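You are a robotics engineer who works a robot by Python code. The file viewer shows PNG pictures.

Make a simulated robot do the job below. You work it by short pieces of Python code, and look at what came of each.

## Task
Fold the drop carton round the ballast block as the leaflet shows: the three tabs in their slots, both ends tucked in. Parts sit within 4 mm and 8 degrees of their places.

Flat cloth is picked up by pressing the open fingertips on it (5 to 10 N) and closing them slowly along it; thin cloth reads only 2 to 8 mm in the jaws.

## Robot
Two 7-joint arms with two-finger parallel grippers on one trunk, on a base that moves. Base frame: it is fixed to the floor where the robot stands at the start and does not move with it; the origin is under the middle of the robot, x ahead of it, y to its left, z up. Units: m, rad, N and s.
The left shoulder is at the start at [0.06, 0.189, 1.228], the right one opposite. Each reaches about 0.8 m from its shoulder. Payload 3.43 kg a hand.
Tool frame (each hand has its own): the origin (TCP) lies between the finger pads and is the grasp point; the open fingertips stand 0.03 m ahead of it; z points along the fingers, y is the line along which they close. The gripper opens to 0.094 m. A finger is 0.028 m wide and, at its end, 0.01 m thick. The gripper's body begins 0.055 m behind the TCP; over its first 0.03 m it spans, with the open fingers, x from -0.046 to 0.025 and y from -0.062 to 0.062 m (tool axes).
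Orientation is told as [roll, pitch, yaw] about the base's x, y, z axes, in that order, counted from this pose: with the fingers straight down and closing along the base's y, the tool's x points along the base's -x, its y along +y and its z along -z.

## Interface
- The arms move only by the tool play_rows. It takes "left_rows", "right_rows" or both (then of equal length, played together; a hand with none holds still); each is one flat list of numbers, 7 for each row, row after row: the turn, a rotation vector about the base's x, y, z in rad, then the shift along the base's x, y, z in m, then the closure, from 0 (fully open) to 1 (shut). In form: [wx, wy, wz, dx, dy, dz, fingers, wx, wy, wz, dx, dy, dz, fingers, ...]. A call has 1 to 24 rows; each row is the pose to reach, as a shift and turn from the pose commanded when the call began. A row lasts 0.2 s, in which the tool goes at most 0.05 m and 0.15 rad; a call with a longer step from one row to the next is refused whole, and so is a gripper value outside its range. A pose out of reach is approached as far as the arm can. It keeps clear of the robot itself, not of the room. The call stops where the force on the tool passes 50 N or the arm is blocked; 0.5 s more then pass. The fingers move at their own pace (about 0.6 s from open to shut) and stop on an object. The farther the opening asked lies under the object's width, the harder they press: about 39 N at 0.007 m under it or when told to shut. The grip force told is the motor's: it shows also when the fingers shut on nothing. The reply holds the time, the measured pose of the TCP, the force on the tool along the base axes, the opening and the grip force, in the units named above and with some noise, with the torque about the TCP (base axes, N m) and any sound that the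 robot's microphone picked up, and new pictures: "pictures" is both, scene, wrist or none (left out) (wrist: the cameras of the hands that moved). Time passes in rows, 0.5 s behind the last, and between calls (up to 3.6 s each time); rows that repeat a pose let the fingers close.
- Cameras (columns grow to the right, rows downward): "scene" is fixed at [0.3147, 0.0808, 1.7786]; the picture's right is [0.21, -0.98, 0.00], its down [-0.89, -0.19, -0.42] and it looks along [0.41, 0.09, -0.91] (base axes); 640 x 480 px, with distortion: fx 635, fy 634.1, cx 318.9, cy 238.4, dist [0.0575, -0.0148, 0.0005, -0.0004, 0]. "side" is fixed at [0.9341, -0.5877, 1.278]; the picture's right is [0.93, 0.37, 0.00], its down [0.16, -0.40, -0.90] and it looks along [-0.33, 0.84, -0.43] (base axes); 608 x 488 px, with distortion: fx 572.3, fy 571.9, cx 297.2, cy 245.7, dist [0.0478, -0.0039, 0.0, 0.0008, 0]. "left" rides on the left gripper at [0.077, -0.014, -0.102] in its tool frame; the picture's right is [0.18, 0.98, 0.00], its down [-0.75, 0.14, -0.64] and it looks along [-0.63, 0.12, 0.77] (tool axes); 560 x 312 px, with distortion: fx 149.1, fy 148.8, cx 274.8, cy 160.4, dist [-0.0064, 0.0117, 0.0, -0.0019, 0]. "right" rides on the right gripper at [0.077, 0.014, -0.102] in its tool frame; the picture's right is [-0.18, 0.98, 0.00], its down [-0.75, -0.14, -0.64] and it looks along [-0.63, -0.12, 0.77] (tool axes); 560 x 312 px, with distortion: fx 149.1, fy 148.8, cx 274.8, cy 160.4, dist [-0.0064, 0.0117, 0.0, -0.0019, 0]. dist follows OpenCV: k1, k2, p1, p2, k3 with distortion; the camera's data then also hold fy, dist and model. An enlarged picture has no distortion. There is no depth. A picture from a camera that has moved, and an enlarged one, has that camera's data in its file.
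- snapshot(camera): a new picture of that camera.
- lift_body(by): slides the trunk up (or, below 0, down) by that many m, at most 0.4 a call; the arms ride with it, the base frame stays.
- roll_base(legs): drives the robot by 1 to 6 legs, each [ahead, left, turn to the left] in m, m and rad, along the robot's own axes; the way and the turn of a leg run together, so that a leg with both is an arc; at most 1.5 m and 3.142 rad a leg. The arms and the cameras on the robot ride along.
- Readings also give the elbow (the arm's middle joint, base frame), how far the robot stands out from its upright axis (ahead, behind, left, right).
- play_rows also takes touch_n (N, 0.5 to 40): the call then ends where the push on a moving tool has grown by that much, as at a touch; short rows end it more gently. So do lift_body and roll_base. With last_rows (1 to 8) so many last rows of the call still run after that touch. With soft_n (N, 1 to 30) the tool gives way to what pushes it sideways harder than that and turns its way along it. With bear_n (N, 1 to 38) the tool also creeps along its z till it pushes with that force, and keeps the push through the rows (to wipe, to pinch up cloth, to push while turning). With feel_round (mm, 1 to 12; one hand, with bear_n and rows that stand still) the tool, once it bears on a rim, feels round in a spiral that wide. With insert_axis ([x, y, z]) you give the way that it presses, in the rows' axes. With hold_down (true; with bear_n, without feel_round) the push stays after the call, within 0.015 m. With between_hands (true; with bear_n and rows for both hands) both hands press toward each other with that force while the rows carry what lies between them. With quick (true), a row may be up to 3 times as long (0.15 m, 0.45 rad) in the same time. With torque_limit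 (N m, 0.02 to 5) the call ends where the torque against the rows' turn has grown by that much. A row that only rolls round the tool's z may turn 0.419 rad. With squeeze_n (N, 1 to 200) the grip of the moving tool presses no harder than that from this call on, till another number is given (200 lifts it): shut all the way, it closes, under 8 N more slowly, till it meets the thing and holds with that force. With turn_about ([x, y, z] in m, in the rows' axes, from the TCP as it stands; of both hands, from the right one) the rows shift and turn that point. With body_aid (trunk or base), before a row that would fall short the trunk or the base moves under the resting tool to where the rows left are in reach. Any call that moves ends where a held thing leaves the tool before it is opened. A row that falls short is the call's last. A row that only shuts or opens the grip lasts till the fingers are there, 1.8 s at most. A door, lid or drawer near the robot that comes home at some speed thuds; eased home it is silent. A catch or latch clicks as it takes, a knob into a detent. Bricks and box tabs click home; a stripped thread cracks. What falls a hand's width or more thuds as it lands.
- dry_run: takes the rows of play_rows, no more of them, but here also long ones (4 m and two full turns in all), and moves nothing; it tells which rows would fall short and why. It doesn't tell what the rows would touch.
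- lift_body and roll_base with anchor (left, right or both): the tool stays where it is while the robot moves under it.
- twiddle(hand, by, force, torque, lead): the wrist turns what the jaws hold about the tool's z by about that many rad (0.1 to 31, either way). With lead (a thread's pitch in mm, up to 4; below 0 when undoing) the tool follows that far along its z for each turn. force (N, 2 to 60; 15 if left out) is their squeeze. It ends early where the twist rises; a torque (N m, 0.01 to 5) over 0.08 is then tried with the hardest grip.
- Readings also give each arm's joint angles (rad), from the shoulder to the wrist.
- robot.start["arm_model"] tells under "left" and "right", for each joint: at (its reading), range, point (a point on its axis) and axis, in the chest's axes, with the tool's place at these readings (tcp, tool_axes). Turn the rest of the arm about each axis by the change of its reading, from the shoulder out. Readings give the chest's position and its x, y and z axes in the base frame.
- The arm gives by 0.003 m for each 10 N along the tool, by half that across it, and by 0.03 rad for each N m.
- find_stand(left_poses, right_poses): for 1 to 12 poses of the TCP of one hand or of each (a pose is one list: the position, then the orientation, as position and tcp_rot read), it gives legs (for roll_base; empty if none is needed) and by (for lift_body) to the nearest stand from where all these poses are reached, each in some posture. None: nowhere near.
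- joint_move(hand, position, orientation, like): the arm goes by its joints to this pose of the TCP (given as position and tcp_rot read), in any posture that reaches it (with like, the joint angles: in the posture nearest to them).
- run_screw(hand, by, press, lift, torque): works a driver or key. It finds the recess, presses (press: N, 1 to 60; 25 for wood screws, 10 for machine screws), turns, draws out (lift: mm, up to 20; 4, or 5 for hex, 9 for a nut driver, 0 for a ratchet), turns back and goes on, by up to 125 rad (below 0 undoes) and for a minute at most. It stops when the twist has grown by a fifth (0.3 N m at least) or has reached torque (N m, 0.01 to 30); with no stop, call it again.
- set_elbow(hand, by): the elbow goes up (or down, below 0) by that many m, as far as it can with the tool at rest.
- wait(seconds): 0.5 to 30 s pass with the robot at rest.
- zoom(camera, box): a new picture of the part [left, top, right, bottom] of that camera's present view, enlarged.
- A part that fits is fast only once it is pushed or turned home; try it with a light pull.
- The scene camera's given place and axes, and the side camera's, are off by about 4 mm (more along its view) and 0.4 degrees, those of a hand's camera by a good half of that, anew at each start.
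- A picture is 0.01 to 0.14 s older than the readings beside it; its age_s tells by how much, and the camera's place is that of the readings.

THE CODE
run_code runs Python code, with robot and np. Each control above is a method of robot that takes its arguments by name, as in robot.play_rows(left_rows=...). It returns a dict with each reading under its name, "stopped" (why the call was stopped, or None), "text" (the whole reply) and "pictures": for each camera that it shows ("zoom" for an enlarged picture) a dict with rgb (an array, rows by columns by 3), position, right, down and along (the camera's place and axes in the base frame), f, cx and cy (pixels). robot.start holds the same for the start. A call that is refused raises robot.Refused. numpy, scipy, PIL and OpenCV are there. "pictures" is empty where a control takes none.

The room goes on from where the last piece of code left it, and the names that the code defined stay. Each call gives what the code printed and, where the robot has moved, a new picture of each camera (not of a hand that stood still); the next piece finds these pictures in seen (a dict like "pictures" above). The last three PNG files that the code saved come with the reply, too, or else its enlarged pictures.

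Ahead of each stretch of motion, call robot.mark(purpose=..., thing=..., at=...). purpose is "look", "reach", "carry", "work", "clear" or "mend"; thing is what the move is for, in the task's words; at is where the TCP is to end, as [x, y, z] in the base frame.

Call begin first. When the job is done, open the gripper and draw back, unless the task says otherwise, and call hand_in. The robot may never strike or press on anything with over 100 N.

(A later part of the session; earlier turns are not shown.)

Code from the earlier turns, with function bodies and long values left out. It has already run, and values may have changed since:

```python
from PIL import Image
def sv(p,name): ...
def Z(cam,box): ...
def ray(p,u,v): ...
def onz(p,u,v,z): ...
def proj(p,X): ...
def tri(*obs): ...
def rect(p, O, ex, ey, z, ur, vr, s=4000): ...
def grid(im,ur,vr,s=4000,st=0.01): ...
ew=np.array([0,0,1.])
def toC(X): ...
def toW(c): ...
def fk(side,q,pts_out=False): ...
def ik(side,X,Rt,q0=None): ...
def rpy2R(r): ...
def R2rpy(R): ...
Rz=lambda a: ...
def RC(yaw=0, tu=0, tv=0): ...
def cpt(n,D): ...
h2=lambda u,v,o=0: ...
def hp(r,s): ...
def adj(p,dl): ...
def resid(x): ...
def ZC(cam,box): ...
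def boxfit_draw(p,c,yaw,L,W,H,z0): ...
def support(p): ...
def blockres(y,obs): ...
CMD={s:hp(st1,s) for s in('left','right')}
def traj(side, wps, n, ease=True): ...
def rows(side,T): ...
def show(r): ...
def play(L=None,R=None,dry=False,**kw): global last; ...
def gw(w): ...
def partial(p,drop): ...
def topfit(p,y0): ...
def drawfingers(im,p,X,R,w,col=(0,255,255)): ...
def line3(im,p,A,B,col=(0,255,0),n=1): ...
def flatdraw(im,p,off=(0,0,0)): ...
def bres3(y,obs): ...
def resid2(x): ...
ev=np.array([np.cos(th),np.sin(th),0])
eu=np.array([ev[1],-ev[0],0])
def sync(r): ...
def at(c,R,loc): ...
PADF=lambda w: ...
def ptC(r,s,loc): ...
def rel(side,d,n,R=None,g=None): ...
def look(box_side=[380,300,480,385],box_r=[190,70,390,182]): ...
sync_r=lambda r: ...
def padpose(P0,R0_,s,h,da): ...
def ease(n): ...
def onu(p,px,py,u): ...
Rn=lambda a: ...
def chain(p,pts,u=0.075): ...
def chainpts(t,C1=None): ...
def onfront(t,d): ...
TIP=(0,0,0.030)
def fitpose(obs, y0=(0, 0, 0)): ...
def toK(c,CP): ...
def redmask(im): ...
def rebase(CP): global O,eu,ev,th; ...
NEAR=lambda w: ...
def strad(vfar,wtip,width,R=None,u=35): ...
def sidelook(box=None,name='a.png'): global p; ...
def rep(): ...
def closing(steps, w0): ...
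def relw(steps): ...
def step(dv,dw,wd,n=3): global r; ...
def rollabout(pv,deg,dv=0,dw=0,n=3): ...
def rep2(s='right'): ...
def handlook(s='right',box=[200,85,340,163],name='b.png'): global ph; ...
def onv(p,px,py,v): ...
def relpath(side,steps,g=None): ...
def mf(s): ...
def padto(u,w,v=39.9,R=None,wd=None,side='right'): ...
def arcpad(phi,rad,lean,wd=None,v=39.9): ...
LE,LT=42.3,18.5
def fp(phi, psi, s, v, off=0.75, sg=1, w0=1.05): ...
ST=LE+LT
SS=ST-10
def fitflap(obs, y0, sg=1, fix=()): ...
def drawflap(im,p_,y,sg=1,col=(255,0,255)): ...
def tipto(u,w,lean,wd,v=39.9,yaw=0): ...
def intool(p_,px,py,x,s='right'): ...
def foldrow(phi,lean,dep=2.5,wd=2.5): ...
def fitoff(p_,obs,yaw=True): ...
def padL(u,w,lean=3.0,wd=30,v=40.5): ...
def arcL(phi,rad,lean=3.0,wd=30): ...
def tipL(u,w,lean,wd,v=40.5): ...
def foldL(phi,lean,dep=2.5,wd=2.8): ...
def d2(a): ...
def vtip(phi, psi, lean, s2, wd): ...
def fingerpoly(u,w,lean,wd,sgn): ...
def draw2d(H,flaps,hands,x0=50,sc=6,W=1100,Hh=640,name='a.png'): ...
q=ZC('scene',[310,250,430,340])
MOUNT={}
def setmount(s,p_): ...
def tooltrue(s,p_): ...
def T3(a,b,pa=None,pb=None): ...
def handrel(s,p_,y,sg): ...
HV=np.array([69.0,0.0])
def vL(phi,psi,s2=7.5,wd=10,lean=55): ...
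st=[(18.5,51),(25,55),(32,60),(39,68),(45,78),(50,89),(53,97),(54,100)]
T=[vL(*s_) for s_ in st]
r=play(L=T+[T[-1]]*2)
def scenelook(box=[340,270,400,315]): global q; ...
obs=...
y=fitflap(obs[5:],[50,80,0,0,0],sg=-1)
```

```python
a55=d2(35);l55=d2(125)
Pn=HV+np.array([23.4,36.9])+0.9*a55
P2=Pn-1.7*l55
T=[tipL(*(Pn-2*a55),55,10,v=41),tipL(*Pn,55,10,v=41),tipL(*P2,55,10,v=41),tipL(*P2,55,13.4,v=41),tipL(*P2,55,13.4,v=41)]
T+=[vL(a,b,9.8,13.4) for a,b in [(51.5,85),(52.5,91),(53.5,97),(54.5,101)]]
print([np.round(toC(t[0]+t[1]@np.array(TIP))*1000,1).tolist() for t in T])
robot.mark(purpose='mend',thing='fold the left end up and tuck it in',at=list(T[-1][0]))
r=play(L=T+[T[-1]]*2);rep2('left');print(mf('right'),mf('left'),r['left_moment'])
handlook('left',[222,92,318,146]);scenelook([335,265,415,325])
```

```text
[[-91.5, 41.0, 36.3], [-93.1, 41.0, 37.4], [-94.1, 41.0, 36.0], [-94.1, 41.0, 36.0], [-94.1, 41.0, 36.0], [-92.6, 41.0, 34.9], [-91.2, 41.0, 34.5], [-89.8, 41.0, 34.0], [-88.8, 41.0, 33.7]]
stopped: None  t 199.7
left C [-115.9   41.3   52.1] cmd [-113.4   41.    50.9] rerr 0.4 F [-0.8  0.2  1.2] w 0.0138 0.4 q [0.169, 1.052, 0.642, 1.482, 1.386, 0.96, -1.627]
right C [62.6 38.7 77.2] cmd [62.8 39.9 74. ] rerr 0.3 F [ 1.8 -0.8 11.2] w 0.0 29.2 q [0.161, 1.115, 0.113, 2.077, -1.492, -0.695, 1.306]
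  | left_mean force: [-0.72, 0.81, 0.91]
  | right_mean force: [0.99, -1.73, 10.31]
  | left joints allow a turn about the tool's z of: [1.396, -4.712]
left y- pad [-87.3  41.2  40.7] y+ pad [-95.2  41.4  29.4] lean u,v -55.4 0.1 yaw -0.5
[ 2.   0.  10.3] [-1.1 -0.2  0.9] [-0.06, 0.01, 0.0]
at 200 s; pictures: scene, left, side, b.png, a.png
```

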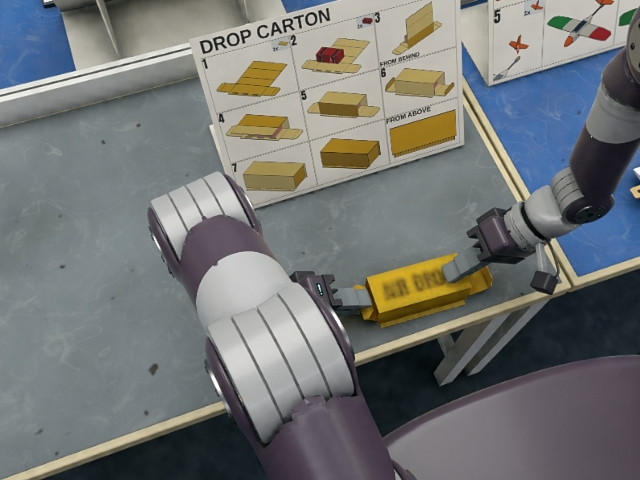

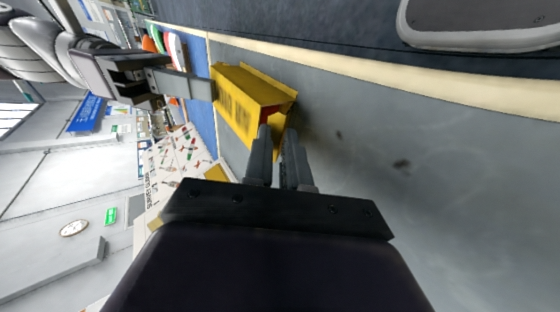

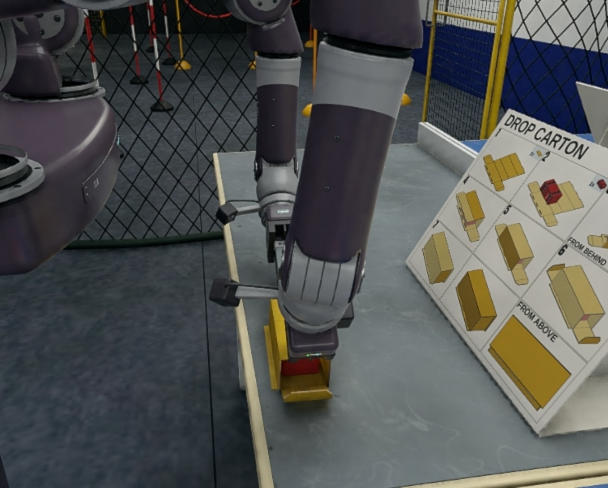

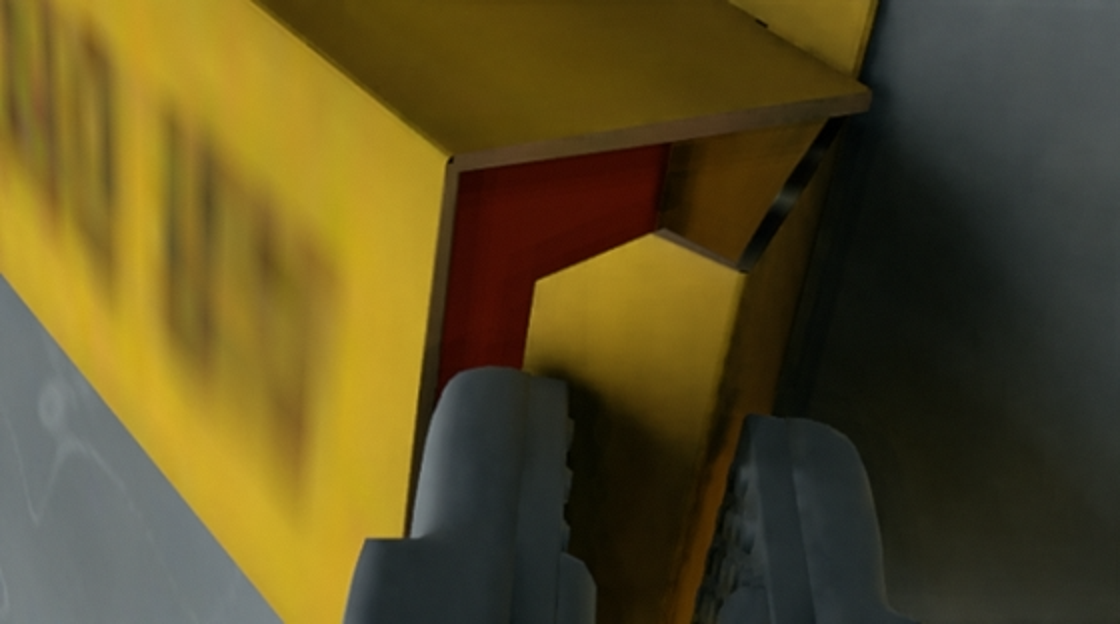

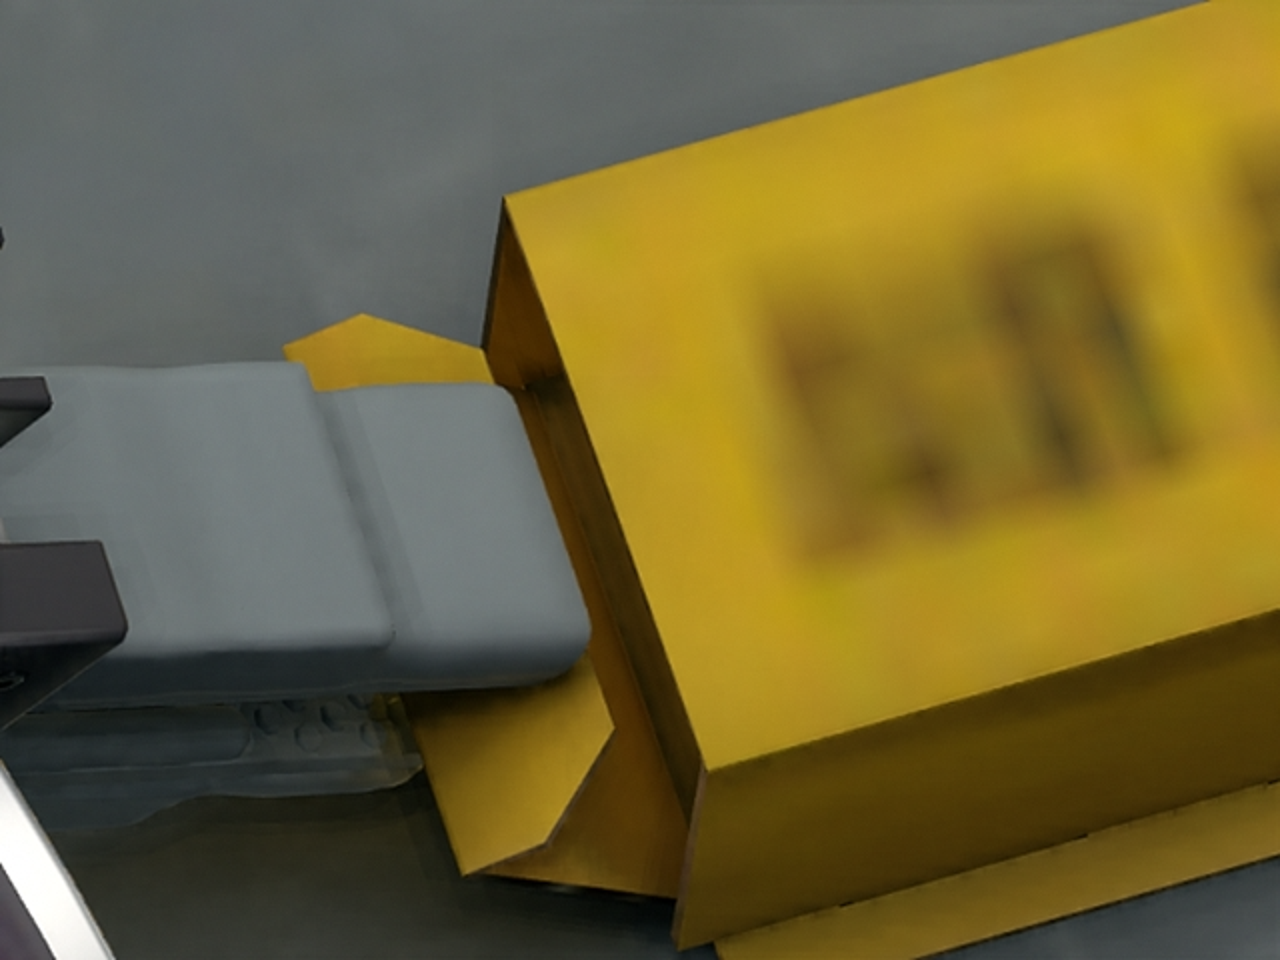

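```python
def fitL(hpts,spts,y0):
    # hpts: tip, shoulder, crease, wall bottom, lid corner in the hand picture; spts: tipF, tipB, shF, shB, crF, crB, lidF, lidB in the scene picture
    kh=[(ST,19,-.75),(SS,10.7,-.75),(LE+.01,10.7,-.75),('b',-75,7.2,3.4),('b',-75,10.5,48.0)]
    ks=[(ST,19,-.75),(ST,59.3,-.75),(SS,10.7,-.75),(SS,67.5,-.75),(LE+.01,10.7,-.75),(LE+.01,67.5,-.75),('b',-75,10.5,48.4),('b',-75,70.5,48)]
    oh=[(ph,k_,h2(*a)) for k_,a in zip(kh,hpts) if a];os_=[(q,k_,h2(*a)) for k_,a in zip(ks,spts) if a]
    y=fitflap(oh+os_,y0,sg=-1);handrel('left',ph,y,-1);return y
y=fitL([(536,281),(654,233),(745,274),(871,92),(449,158)],[(613,728),(483,349),(545,843),(362,314),(464,875),(284,348),(708,769),(505,197)],[52,100,0,0,0])
for nm,a,b in [('lid front top',(449,158),(708,769)),('tip front out',(536,281),(613,728)),('crease out',(745,274),(464,875))]: print(nm,*T3(a,b))
```

```text
phi psi du dv dw [ 50.8 107.5  -0.9   1.8   0.9] res [ 0.1  1.8  0.9 -1.3  1.9 -1.9 -0.8  2.3 -2.4  1.5  1.3 -0.4 -0.7 -0.9
  1.4  1.6 -0.1 -1.7  1.4  2.1 -0.6 -2.1 -0.8  0.1 -0.4  3.2]
TIP [19.3 33.2] A [15.2 39.1] B [23.4 27.2] lean 55.4 Hcmd [69.5  0.5] plane over lid corner 4.3 crease [26.7 32.8] tuck tip [ 9.5 39.6] A from crease 13.1 1.6 B off panel 0.2 below crease 6.5
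lid front top [-75.5  12.5  48.2] [0.2 0.2]
tip front out [-81.7  20.6  42.5] [0.2 0.2]
crease out [-98.8  12.8  35.9] [0.1 0.1]
at 200 s; pictures: none, as the robot has not moved
```

```python
def vblock(phi,psi,wr,lean=55.4):
    P=LE*d2(phi);t=phi+psi;l=d2(180-lean);a=d2(90-lean)
    A0=P+0.75*d2(t-90);B0=P+0.75*d2(phi-90)
    s2,s1=np.linalg.solve(np.c_[d2(t),d2(phi)],wr*l-(A0-B0))
    A=A0+s2*d2(t);B=B0-s1*d2(phi);Tt=P+LT*d2(t)+0.75*d2(t-90)
    C=A+6*l+4*a;lid=np.array([4.3,47.3]);dd=lid-A
    gap=np.linalg.norm(lid-C)-4 if dd@l>6 else -(dd@a)
    return (A+B)/2,dict(s2=round(s2,1),s1=round(s1,1),plane=round(-(dd@a),1),gap=round(gap,1),tip=Tt.round(1).tolist())
ref,info=vblock(50.8,107.5,14.5);print(ref,info)
for s_ in [(53,101,14.5),(55,104,11),(58,104,11),(61,103,11),(63,102,11),(65,100,11),(65,96,11),(67,96,11)]:
    t_,info=vblock(*s_);print(s_,(t_-ref).round(1),info)
```

```text
[18.51407269 32.52935857] {'s2': np.float64(13.6), 's1': np.float64(7.4), 'plane': np.float64(3.3), 'gap': np.float64(6.1), 'tip': [9.8, 40.3]}
(53, 101, 14.5) [-0.4  1.7] {'s2': np.float64(13.1), 's1': np.float64(6.3), 'plane': np.float64(4.0), 'gap': np.float64(5.6), 'tip': [9.2, 42.6]}
(55, 104, 11) [0.1 1.8] {'s2': np.float64(9.7), 's1': np.float64(5.4), 'plane': np.float64(4.4), 'gap': np.float64(7.2), 'tip': [7.3, 42.0]}
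(58, 104, 11) [-1.7  2.4] {'s2': np.float64(9.4), 's1': np.float64(5.9), 'plane': np.float64(3.3), 'gap': np.float64(5.3), 'tip': [5.1, 42.3]}
(61, 103, 11) [-3.5  3.2] {'s2': np.float64(9.2), 's1': np.float64(6.2), 'plane': np.float64(2.2), 'gap': np.float64(3.5), 'tip': [2.9, 42.8]}
(63, 102, 11) [-4.7  3.7] {'s2': np.float64(9.0), 's1': np.float64(6.4), 'plane': np.float64(1.6), 'gap': np.float64(2.4), 'tip': [1.5, 43.2]}
(65, 100, 11) [-5.8  4.3] {'s2': np.float64(8.7), 's1': np.float64(6.3), 'plane': np.float64(1.0), 'gap': np.float64(1.4), 'tip': [0.2, 43.8]}
(65, 96, 11) [-5.5  4.8] {'s2': np.float64(8.7), 's1': np.float64(5.7), 'plane': np.float64(1.5), 'gap': np.float64(1.8), 'tip': [0.6, 45.1]}
(67, 96, 11) [-6.8  5.1] {'s2': np.float64(8.5), 's1': np.float64(6.0), 'plane': np.float64(0.6), 'gap': np.float64(0.7), 'tip': [-0.9, 45.1]}
at 200 s; pictures: none, as the robot has not moved
```

```python
c=toC(CMD['left'][0]+CMD['left'][1]@np.array(TIP))*1000;OFF=np.array([-c[0],c[2]])-ref
def vbL(phi,psi,wr,wd):
    P=OFF+vblock(phi,psi,wr)[0];return tipL(P[0],P[1],55,wd,v=41)
T=[vbL(53,101,14.5,13.4),vbL(54,101,14.5,13.4),vbL(55,104,11,10.1),vbL(56.5,104,11,10.1),vbL(59,104,11,10.1),vbL(61.5,103,11,10.1)]
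robot.mark(purpose='work',thing='fold the left end up and tuck it in',at=list(T[-1][0]))
r=play(L=T+[T[-1]]*2);rep2('left');print(mf('right'),mf('left'),r['left_moment'])
handlook('left',[222,92,318,146]);scenelook([335,265,415,325])
```

```text
stopped: None  t 201.4
left C [-111.4   40.6   55.2] cmd [-109.6   41.    54.2] rerr 0.3 F [-1.3 -0.7  2. ] w 0.0101 1.3 q [0.157, 1.04, 0.648, 1.492, 1.401, 0.96, -1.628]
right C [62.5 38.8 77.2] cmd [62.8 39.9 74. ] rerr 0.3 F [ 1.3 -0.6 10.6] w 0.0 29.8 q [0.161, 1.115, 0.113, 2.077, -1.492, -0.695, 1.306]
  | left_mean force: [-0.99, 1.18, 2.02]
  | right_mean force: [0.71, -1.59, 10.62]
  | left joints allow a turn about the tool's z of: [1.396, -4.712]
left y- pad [-83.9  40.4  42.2] y+ pad [-89.7  40.5  33.9] lean u,v -55.2 0.1 yaw -0.4
[ 1.7 -0.1 10.6] [-1.5 -0.3  2. ] [-0.03, 0.02, 0.0]
at 201 s; pictures: scene, left, side, b.png, a.png
```

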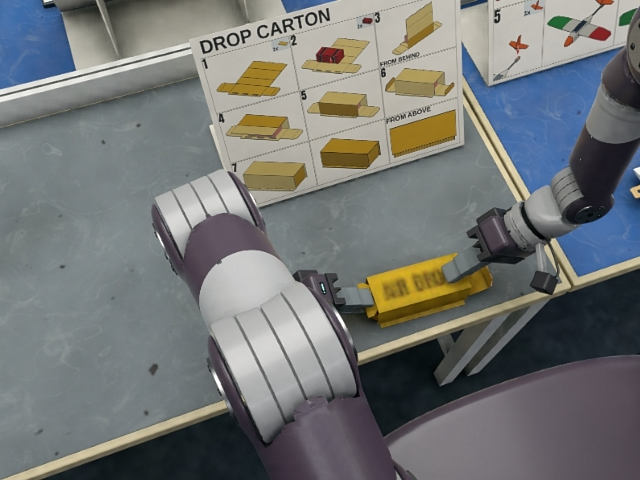

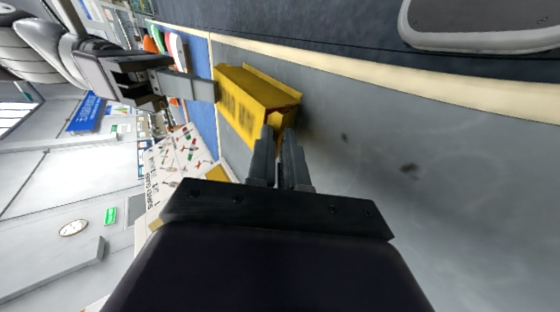

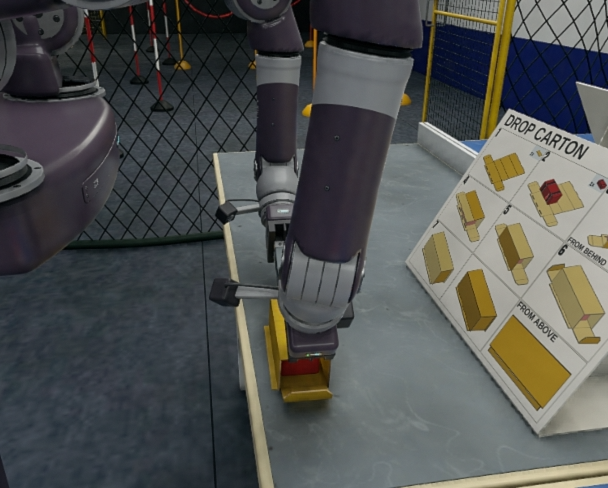

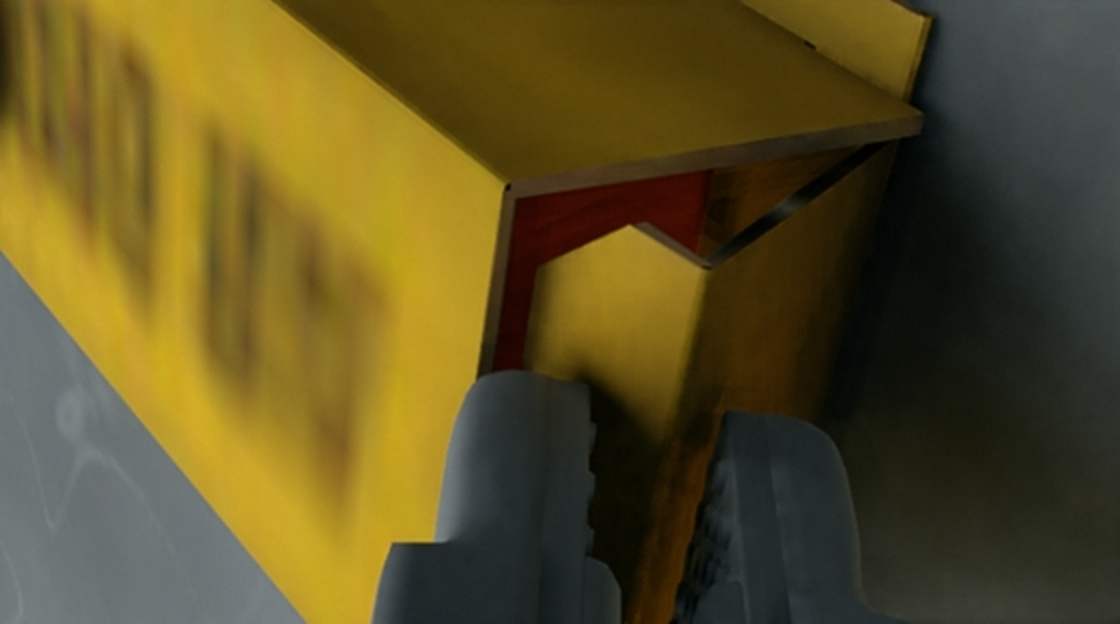

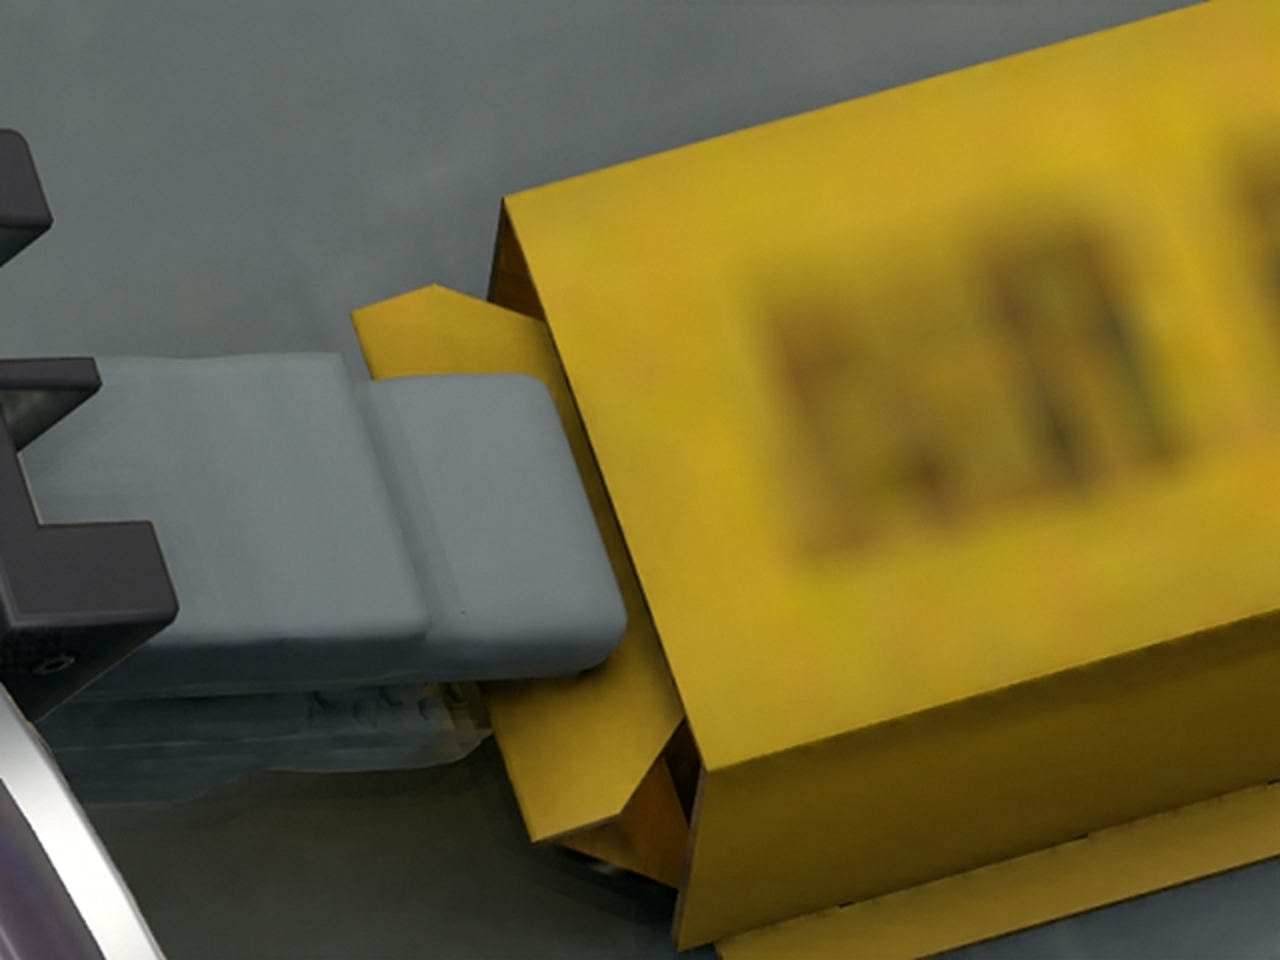

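```python
y=fitL([(537,268),(631,225),(708,268),(922,116),(506,186)],[None,None,(621,811),(436,285),(534,840),(351,312),(708,769),(505,197)],[61,103,0,0,0])
print(vblock(y[0],y[1],11))
```

```text
phi psi du dv dw [ 61.5 108.9  -0.8   2.6   0.3] res [-0.6 -0.5  2.2 -3.4  2.3 -3.1 -0.2 -0.2 -1.3 -1.3 -0.4  0.  -1.9 -4.5
  0.7 -0.1 -0.7 -3.9 -1.8 -2.5 -1.3  0.8]
TIP [15.3 36.3] A [12.3 40.7] B [18.4 31.9] lean 55.4 Hcmd [69.7  0.7] plane over lid corner 2.8 crease [20.2 37.2] tuck tip [ 1.9 40.3] A from crease 8.4 2.2 B off panel 0.2 below crease 5.5
(array([14.22745626, 34.95253558]), {'s2': np.float64(9.3), 's1': np.float64(7.3), 'plane': np.float64(1.2), 'gap': np.float64(2.7), 'tip': [2.0, 41.0]})
at 201 s; pictures: none, as the robot has not moved
```

```python
c=toC(CMD['left'][0]+CMD['left'][1]@np.array(TIP))*1000;Pc=np.array([-c[0],c[2]])
seq=[(0.8,1.6,10.1),(1.3,3.2,10.1),(1.3,5.2,10.1),(1.3,7.2,14.1),(1.3,9.2,18.1),(1.2,11.2,22.1),(1.0,11.7,26.1)]
T=[tipL(*(Pc+da*a55+dl*l55),55,wd,v=41) for da,dl,wd in seq]
robot.mark(purpose='work',thing='fold the left end up and tuck it in',at=list(T[-1][0]))
r=play(L=T+[T[-1]]*2);rep2('left');print(mf('right'),mf('left'),r['left_moment'])
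handlook('left',[222,92,318,146]);scenelook([335,265,415,325])
```

```text
stopped: None  t 203.3
left C [-105.1   41.4   65. ] cmd [-103.7   41.    64.3] rerr 0.1 F [-1.  -0.7 -0.8] w 0.0266 0.1 q [0.134, 0.998, 0.658, 1.524, 1.426, 0.958, -1.632]
right C [62.5 38.8 77.2] cmd [62.8 39.9 74. ] rerr 0.3 F [ 0.7  0.3 11.5] w 0.0 29.5 q [0.161, 1.115, 0.113, 2.079, -1.492, -0.695, 1.306]
  | left_mean force: [-0.53, 0.48, -0.87]
  | right_mean force: [0.08, -1.43, 10.59]
  | left joints allow a turn about the tool's z of: [1.396, -4.712]
left y- pad [-72.8  41.3  58.7] y+ pad [-88.1  41.6  36.9] lean u,v -55.1 -0.1 yaw -0.3
[ 1.3 -0.6 10.6] [-0.7 -0.2 -0.9] [0.03, 0.05, -0.01]
at 203 s; pictures: scene, left, side, b.png, a.png
```

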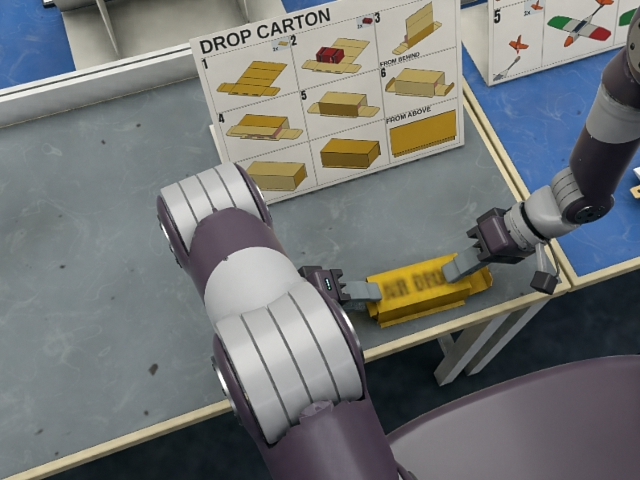

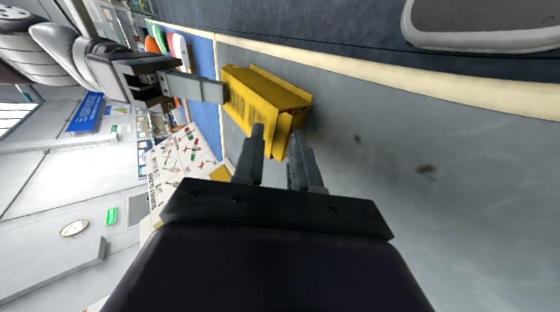

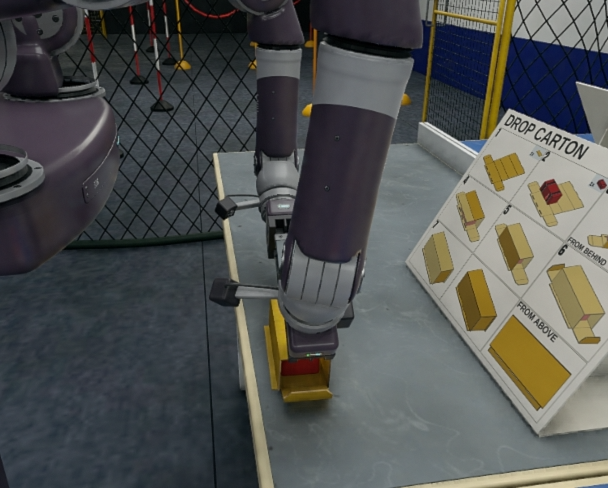

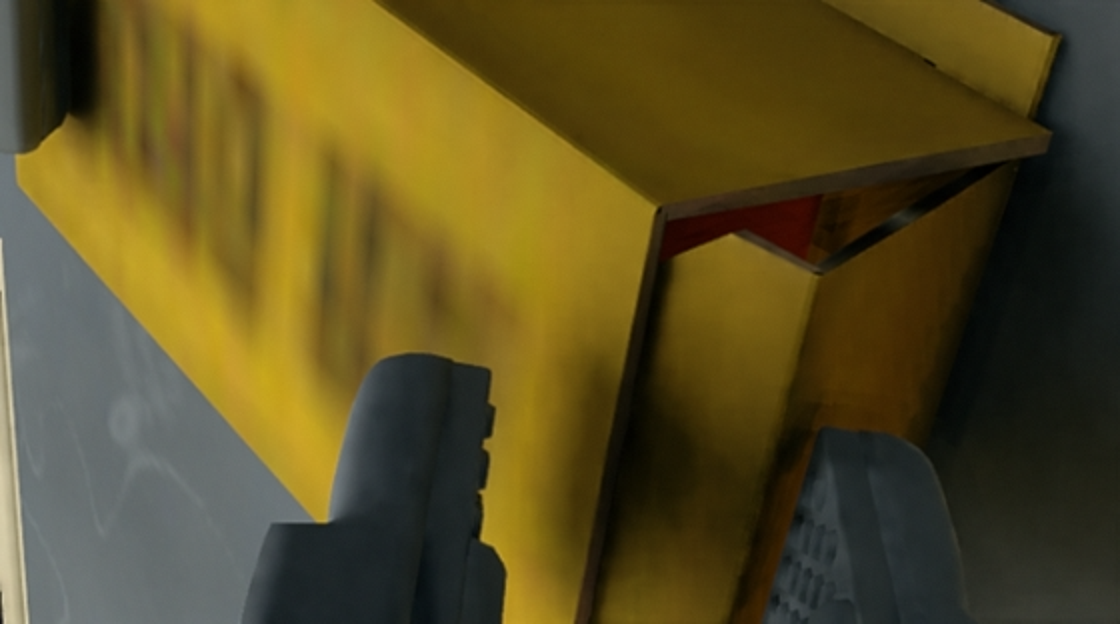

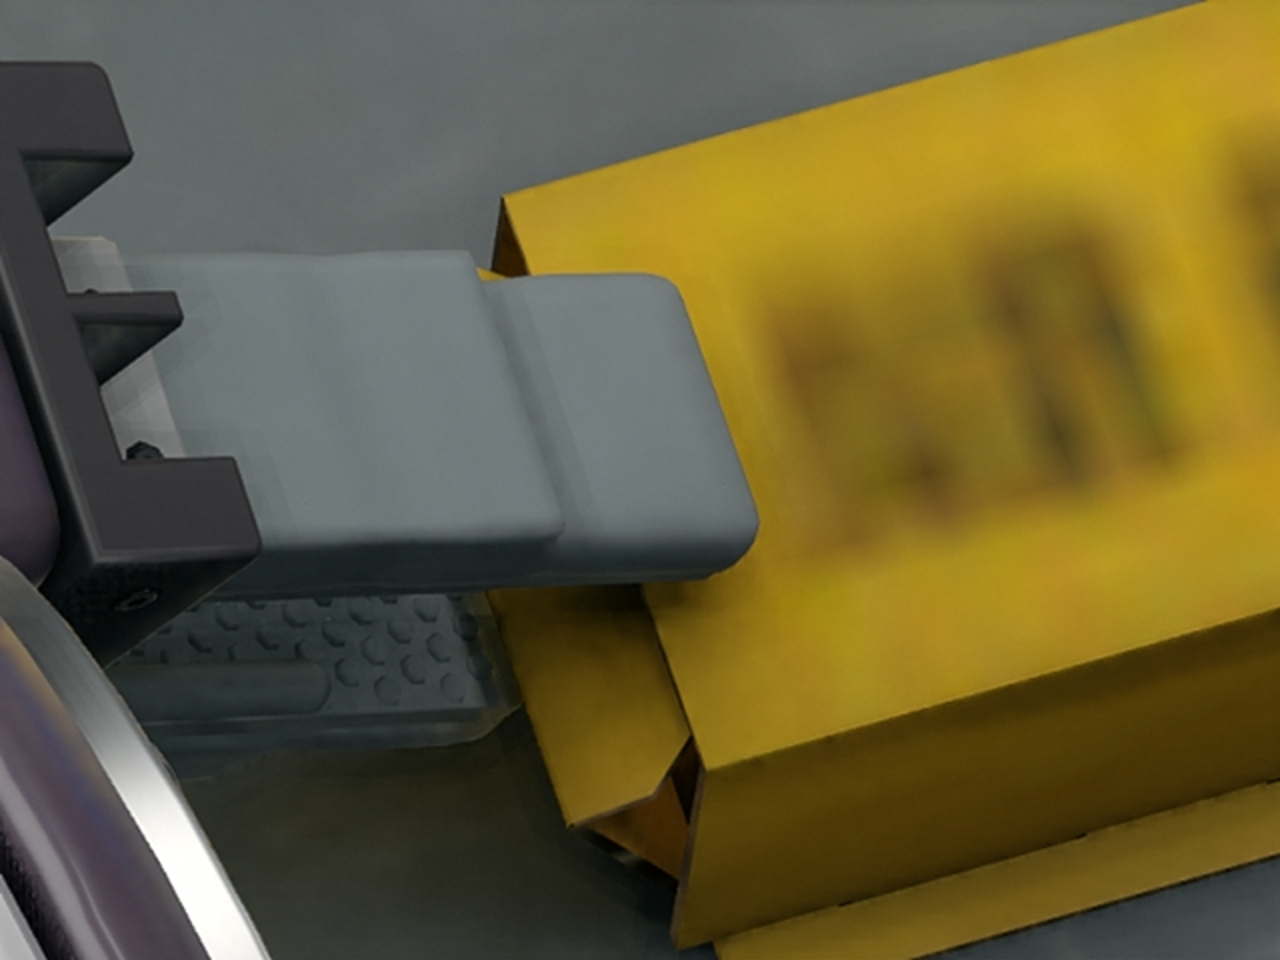

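```python
c=toC(CMD['left'][0]+CMD['left'][1]@np.array(TIP))*1000;Pc=np.array([-c[0],c[2]]);B0=39.2*d2(64.9)
T=[tipL(*(Pc+(39.2-1.9*min(1,1.5*k_))*d2(64.9+(92.5-64.9)*k_)-B0),55,26.1,v=41) for k_ in ease(7)]
robot.mark(purpose='work',thing='fold the left end up and tuck it in',at=list(T[-1][0]))
r=play(L=T+[T[-1]]*2);rep2('left');print(mf('right'),mf('left'),r['left_moment'])
handlook('left',[240,92,336,146]);scenelook([335,265,415,325])
```

```text
stopped: None  t 205.2
left C [-94.   42.5  65.8] cmd [-85.4  41.   66.1] rerr 0.7 F [-18.3  -0.5   1.2] w 0.0278 5.0 q [0.089, 1.007, 0.606, 1.581, 1.484, 0.939, -1.651]
right C [64.1 38.9 76.9] cmd [62.8 39.9 74. ] rerr 0.6 F [10.9  0.2 10.5] w 0.0 30.2 q [0.166, 1.103, 0.124, 2.07, -1.508, -0.686, 1.325]
  | left_mean force: [-8.75, 17.28, 1.7]
  | right_mean force: [5.09, -9.74, 10.56]
  | left joints allow a turn about the tool's z of: [1.396, -4.712]
left y- pad [-61.5  42.4  59.6] y+ pad [-77.7  42.7  37. ] lean u,v -54.3 -0.1 yaw -0.4
[11.  -0.2 10.6] [-19.4   0.6   1.7] [0.45, 0.26, -0.05]
at 205 s; pictures: scene, left, side, b.png, a.png
```

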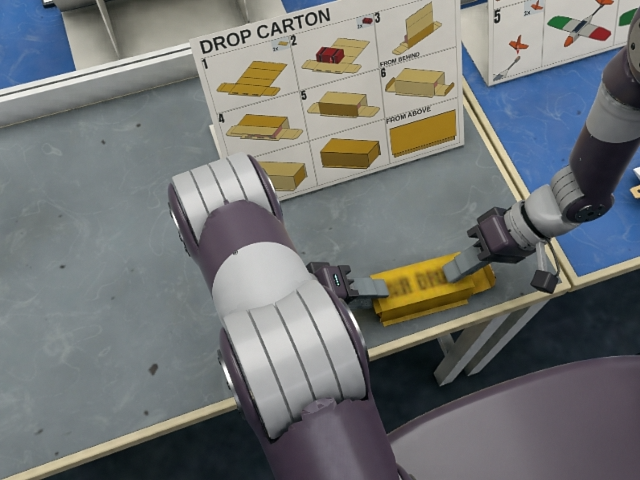

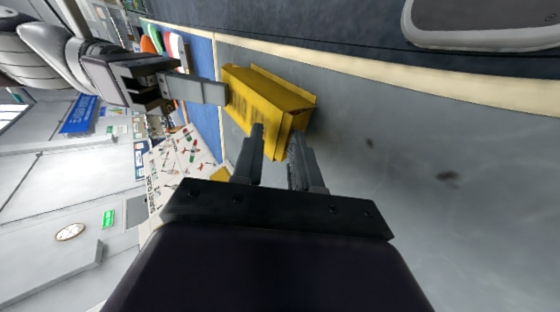

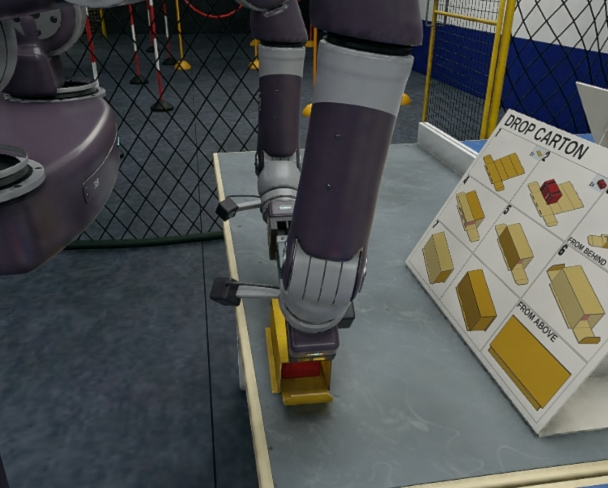

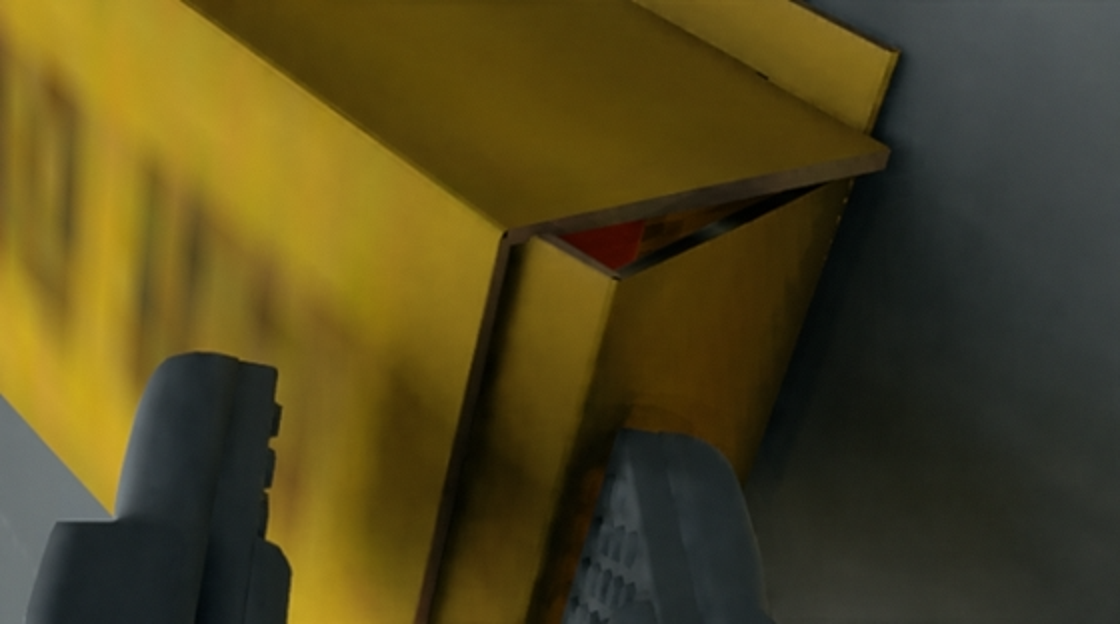

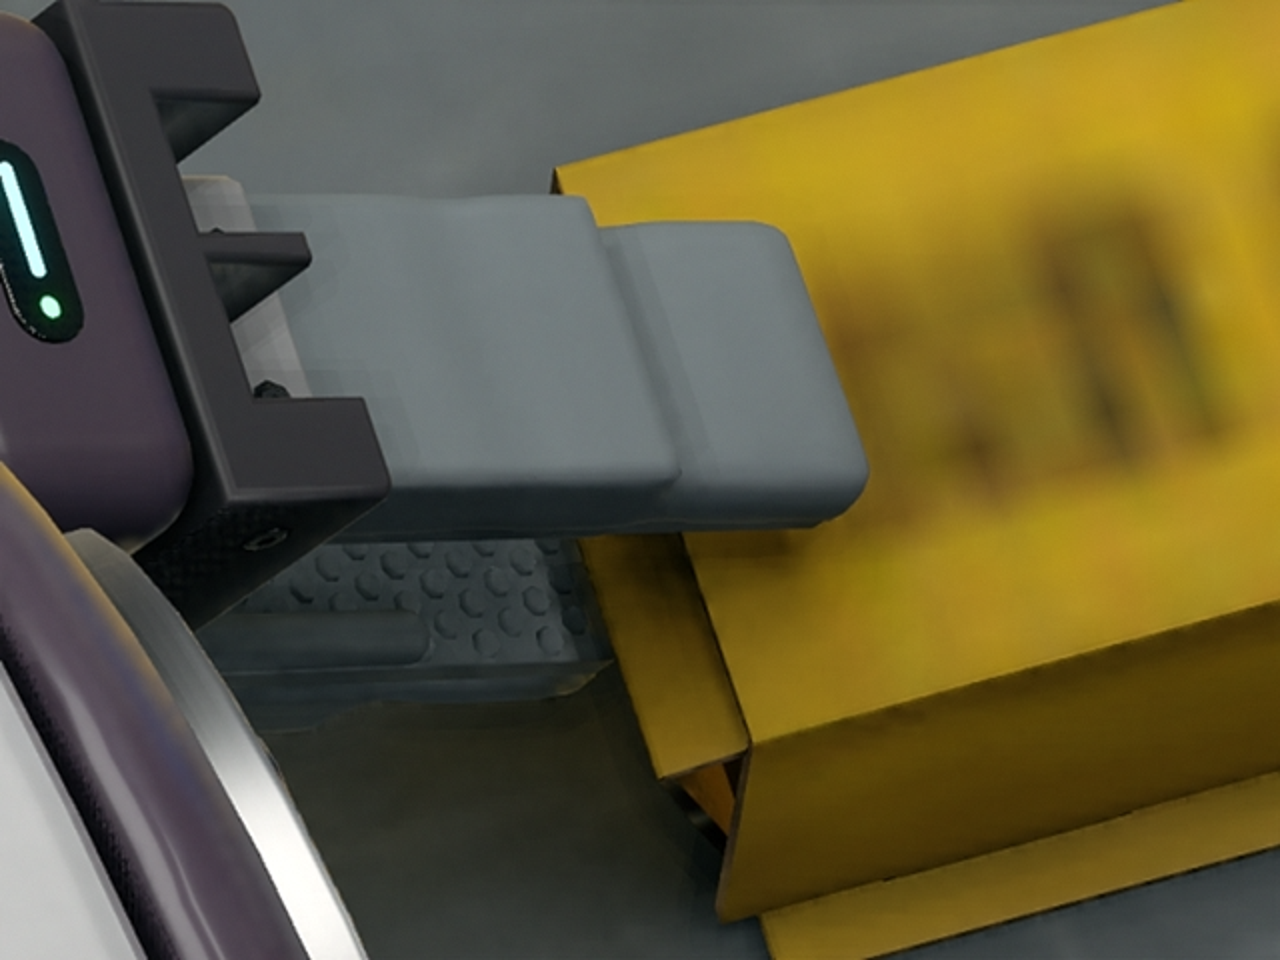

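```python
ph4=handlook('left',[272,104,312,126])
q4=ZC('scene',[368,302,392,320]);Image.fromarray(q4['rgb']).resize((1280,960),Image.BICUBIC).save('a.png')
sidelook([255,318,355,408],'c.png')
```

```text
at 205 s; pictures: b.png, a.png, c.png
```

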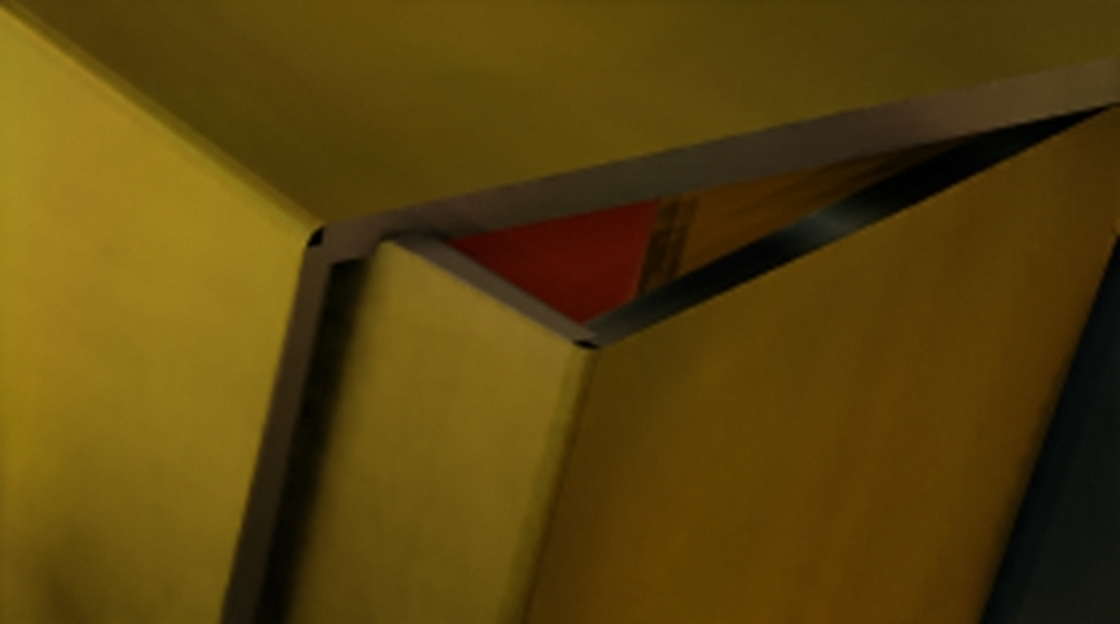

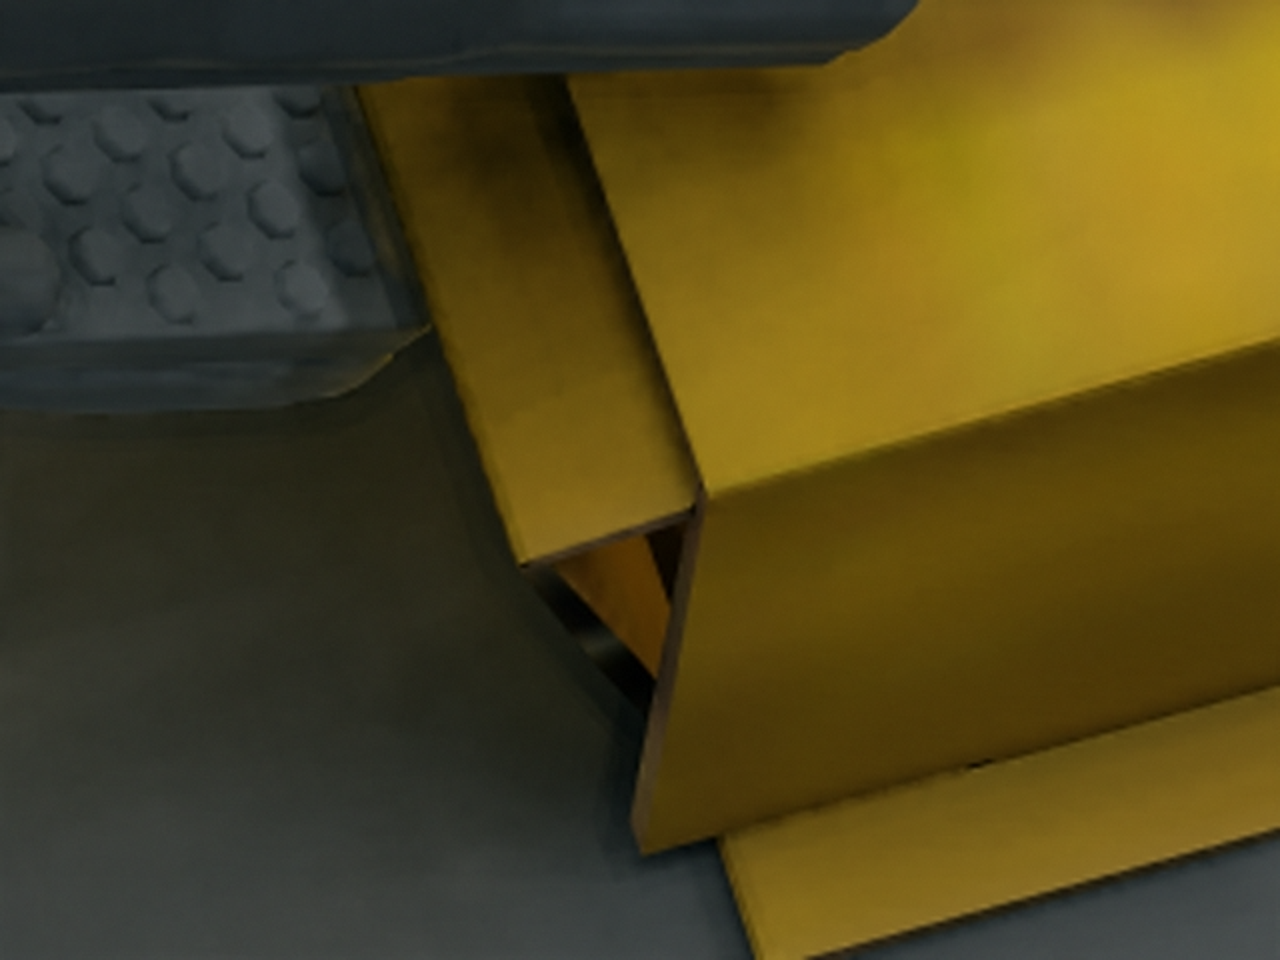

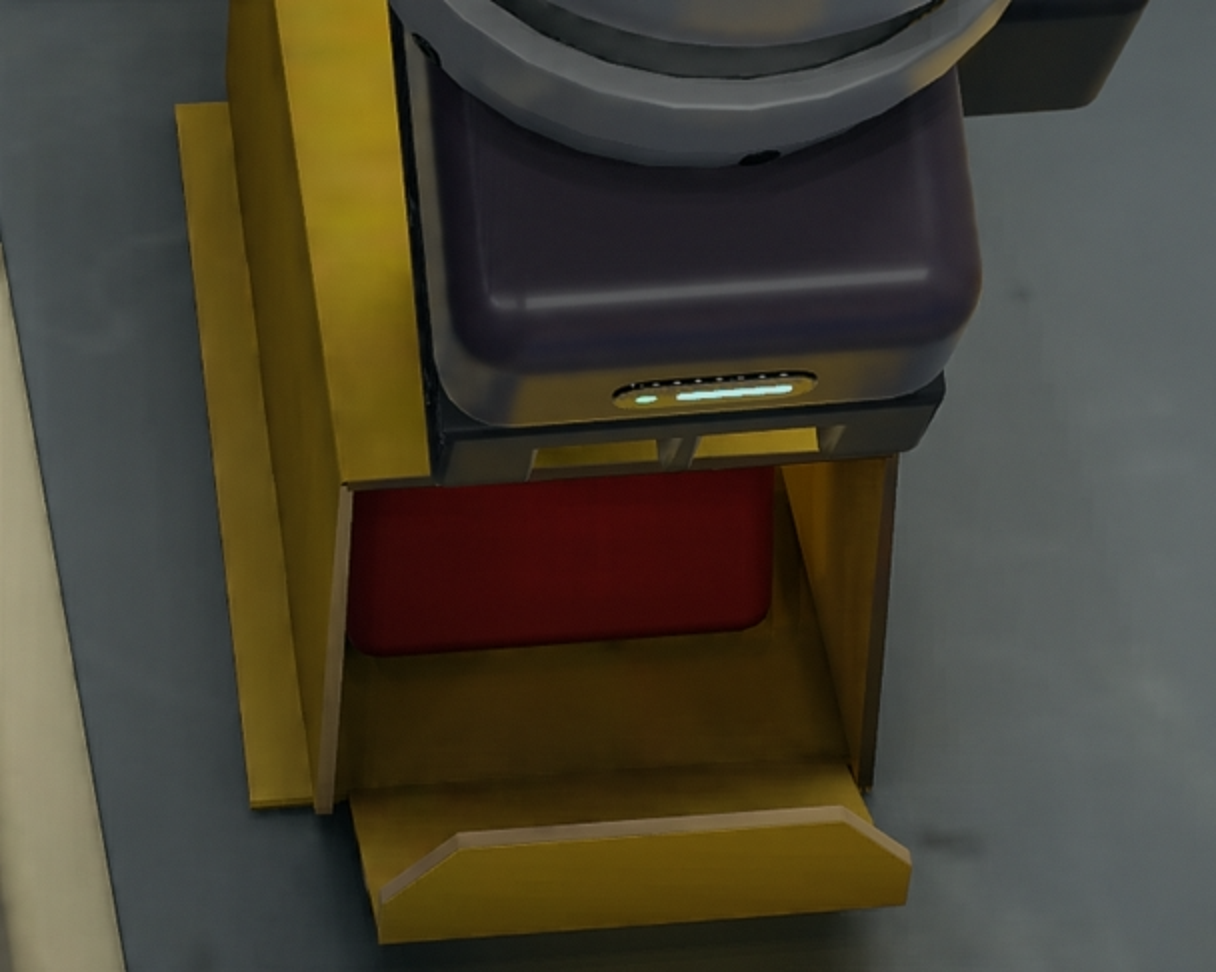

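```python
L=relpath('left',[(-3.5,0,-0.3),(-7,0,-0.7),(-10,0,-1.0)]);L+=[L[-1]]*5
Rr=relpath('right',[(0.7,0,0),(1.5,0,0),(2.2,0,0),(2.2,-0.9,0),(2.2,-1.8,0),(2.2,-2.6,0)]);Rr+=[Rr[-1]]*2
robot.mark(purpose='mend',thing='square the carton for the left end',at=list(Rr[-1][0]))
r=play(L=L,R=Rr);rep2('left');rep2('right');print(mf('right'),mf('left'))
ph4=handlook('left',[272,104,312,126])
scenelook([335,265,415,325])
sidelook([255,318,355,408],'c.png')
```

```text
stopped: None  t 206.9
left C [-98.1  41.4  65.9] cmd [-95.4  41.   65.1] rerr 0.4 F [ 0.7 -0.2  0.7] w 0.0265 0.0 q [0.112, 1.023, 0.606, 1.569, 1.461, 0.958, -1.653]
right C [65.  39.  76.5] cmd [65.  37.3 74. ] rerr 0.6 F [-0.4  4.2 11.9] w 0.0 30.3 q [0.171, 1.107, 0.129, 2.068, -1.503, -0.7, 1.306]
  | left_mean force: [-0.16, -0.16, -0.03]
  | right_mean force: [2.91, 1.93, 10.9]
  | left joints allow a turn about the tool's z of: [1.396, -4.712]
  | right joints allow a turn about the tool's z of: [1.571, -4.887]
left y- pad [-65.9  41.2  59.8] y+ pad [-80.9  41.5  38. ] lean u,v -55.4 0.1 yaw -0.5
right y- pad [45.6 39.1 53.7] y+ pad [45.6 39.1 53.7] lean u,v 40.4 -0.3 yaw 0.1
[-0.3  3.5 10.9] [ 0.1 -0.2 -0. ]
at 207 s; pictures: scene, side, b.png, a.png, c.png
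```

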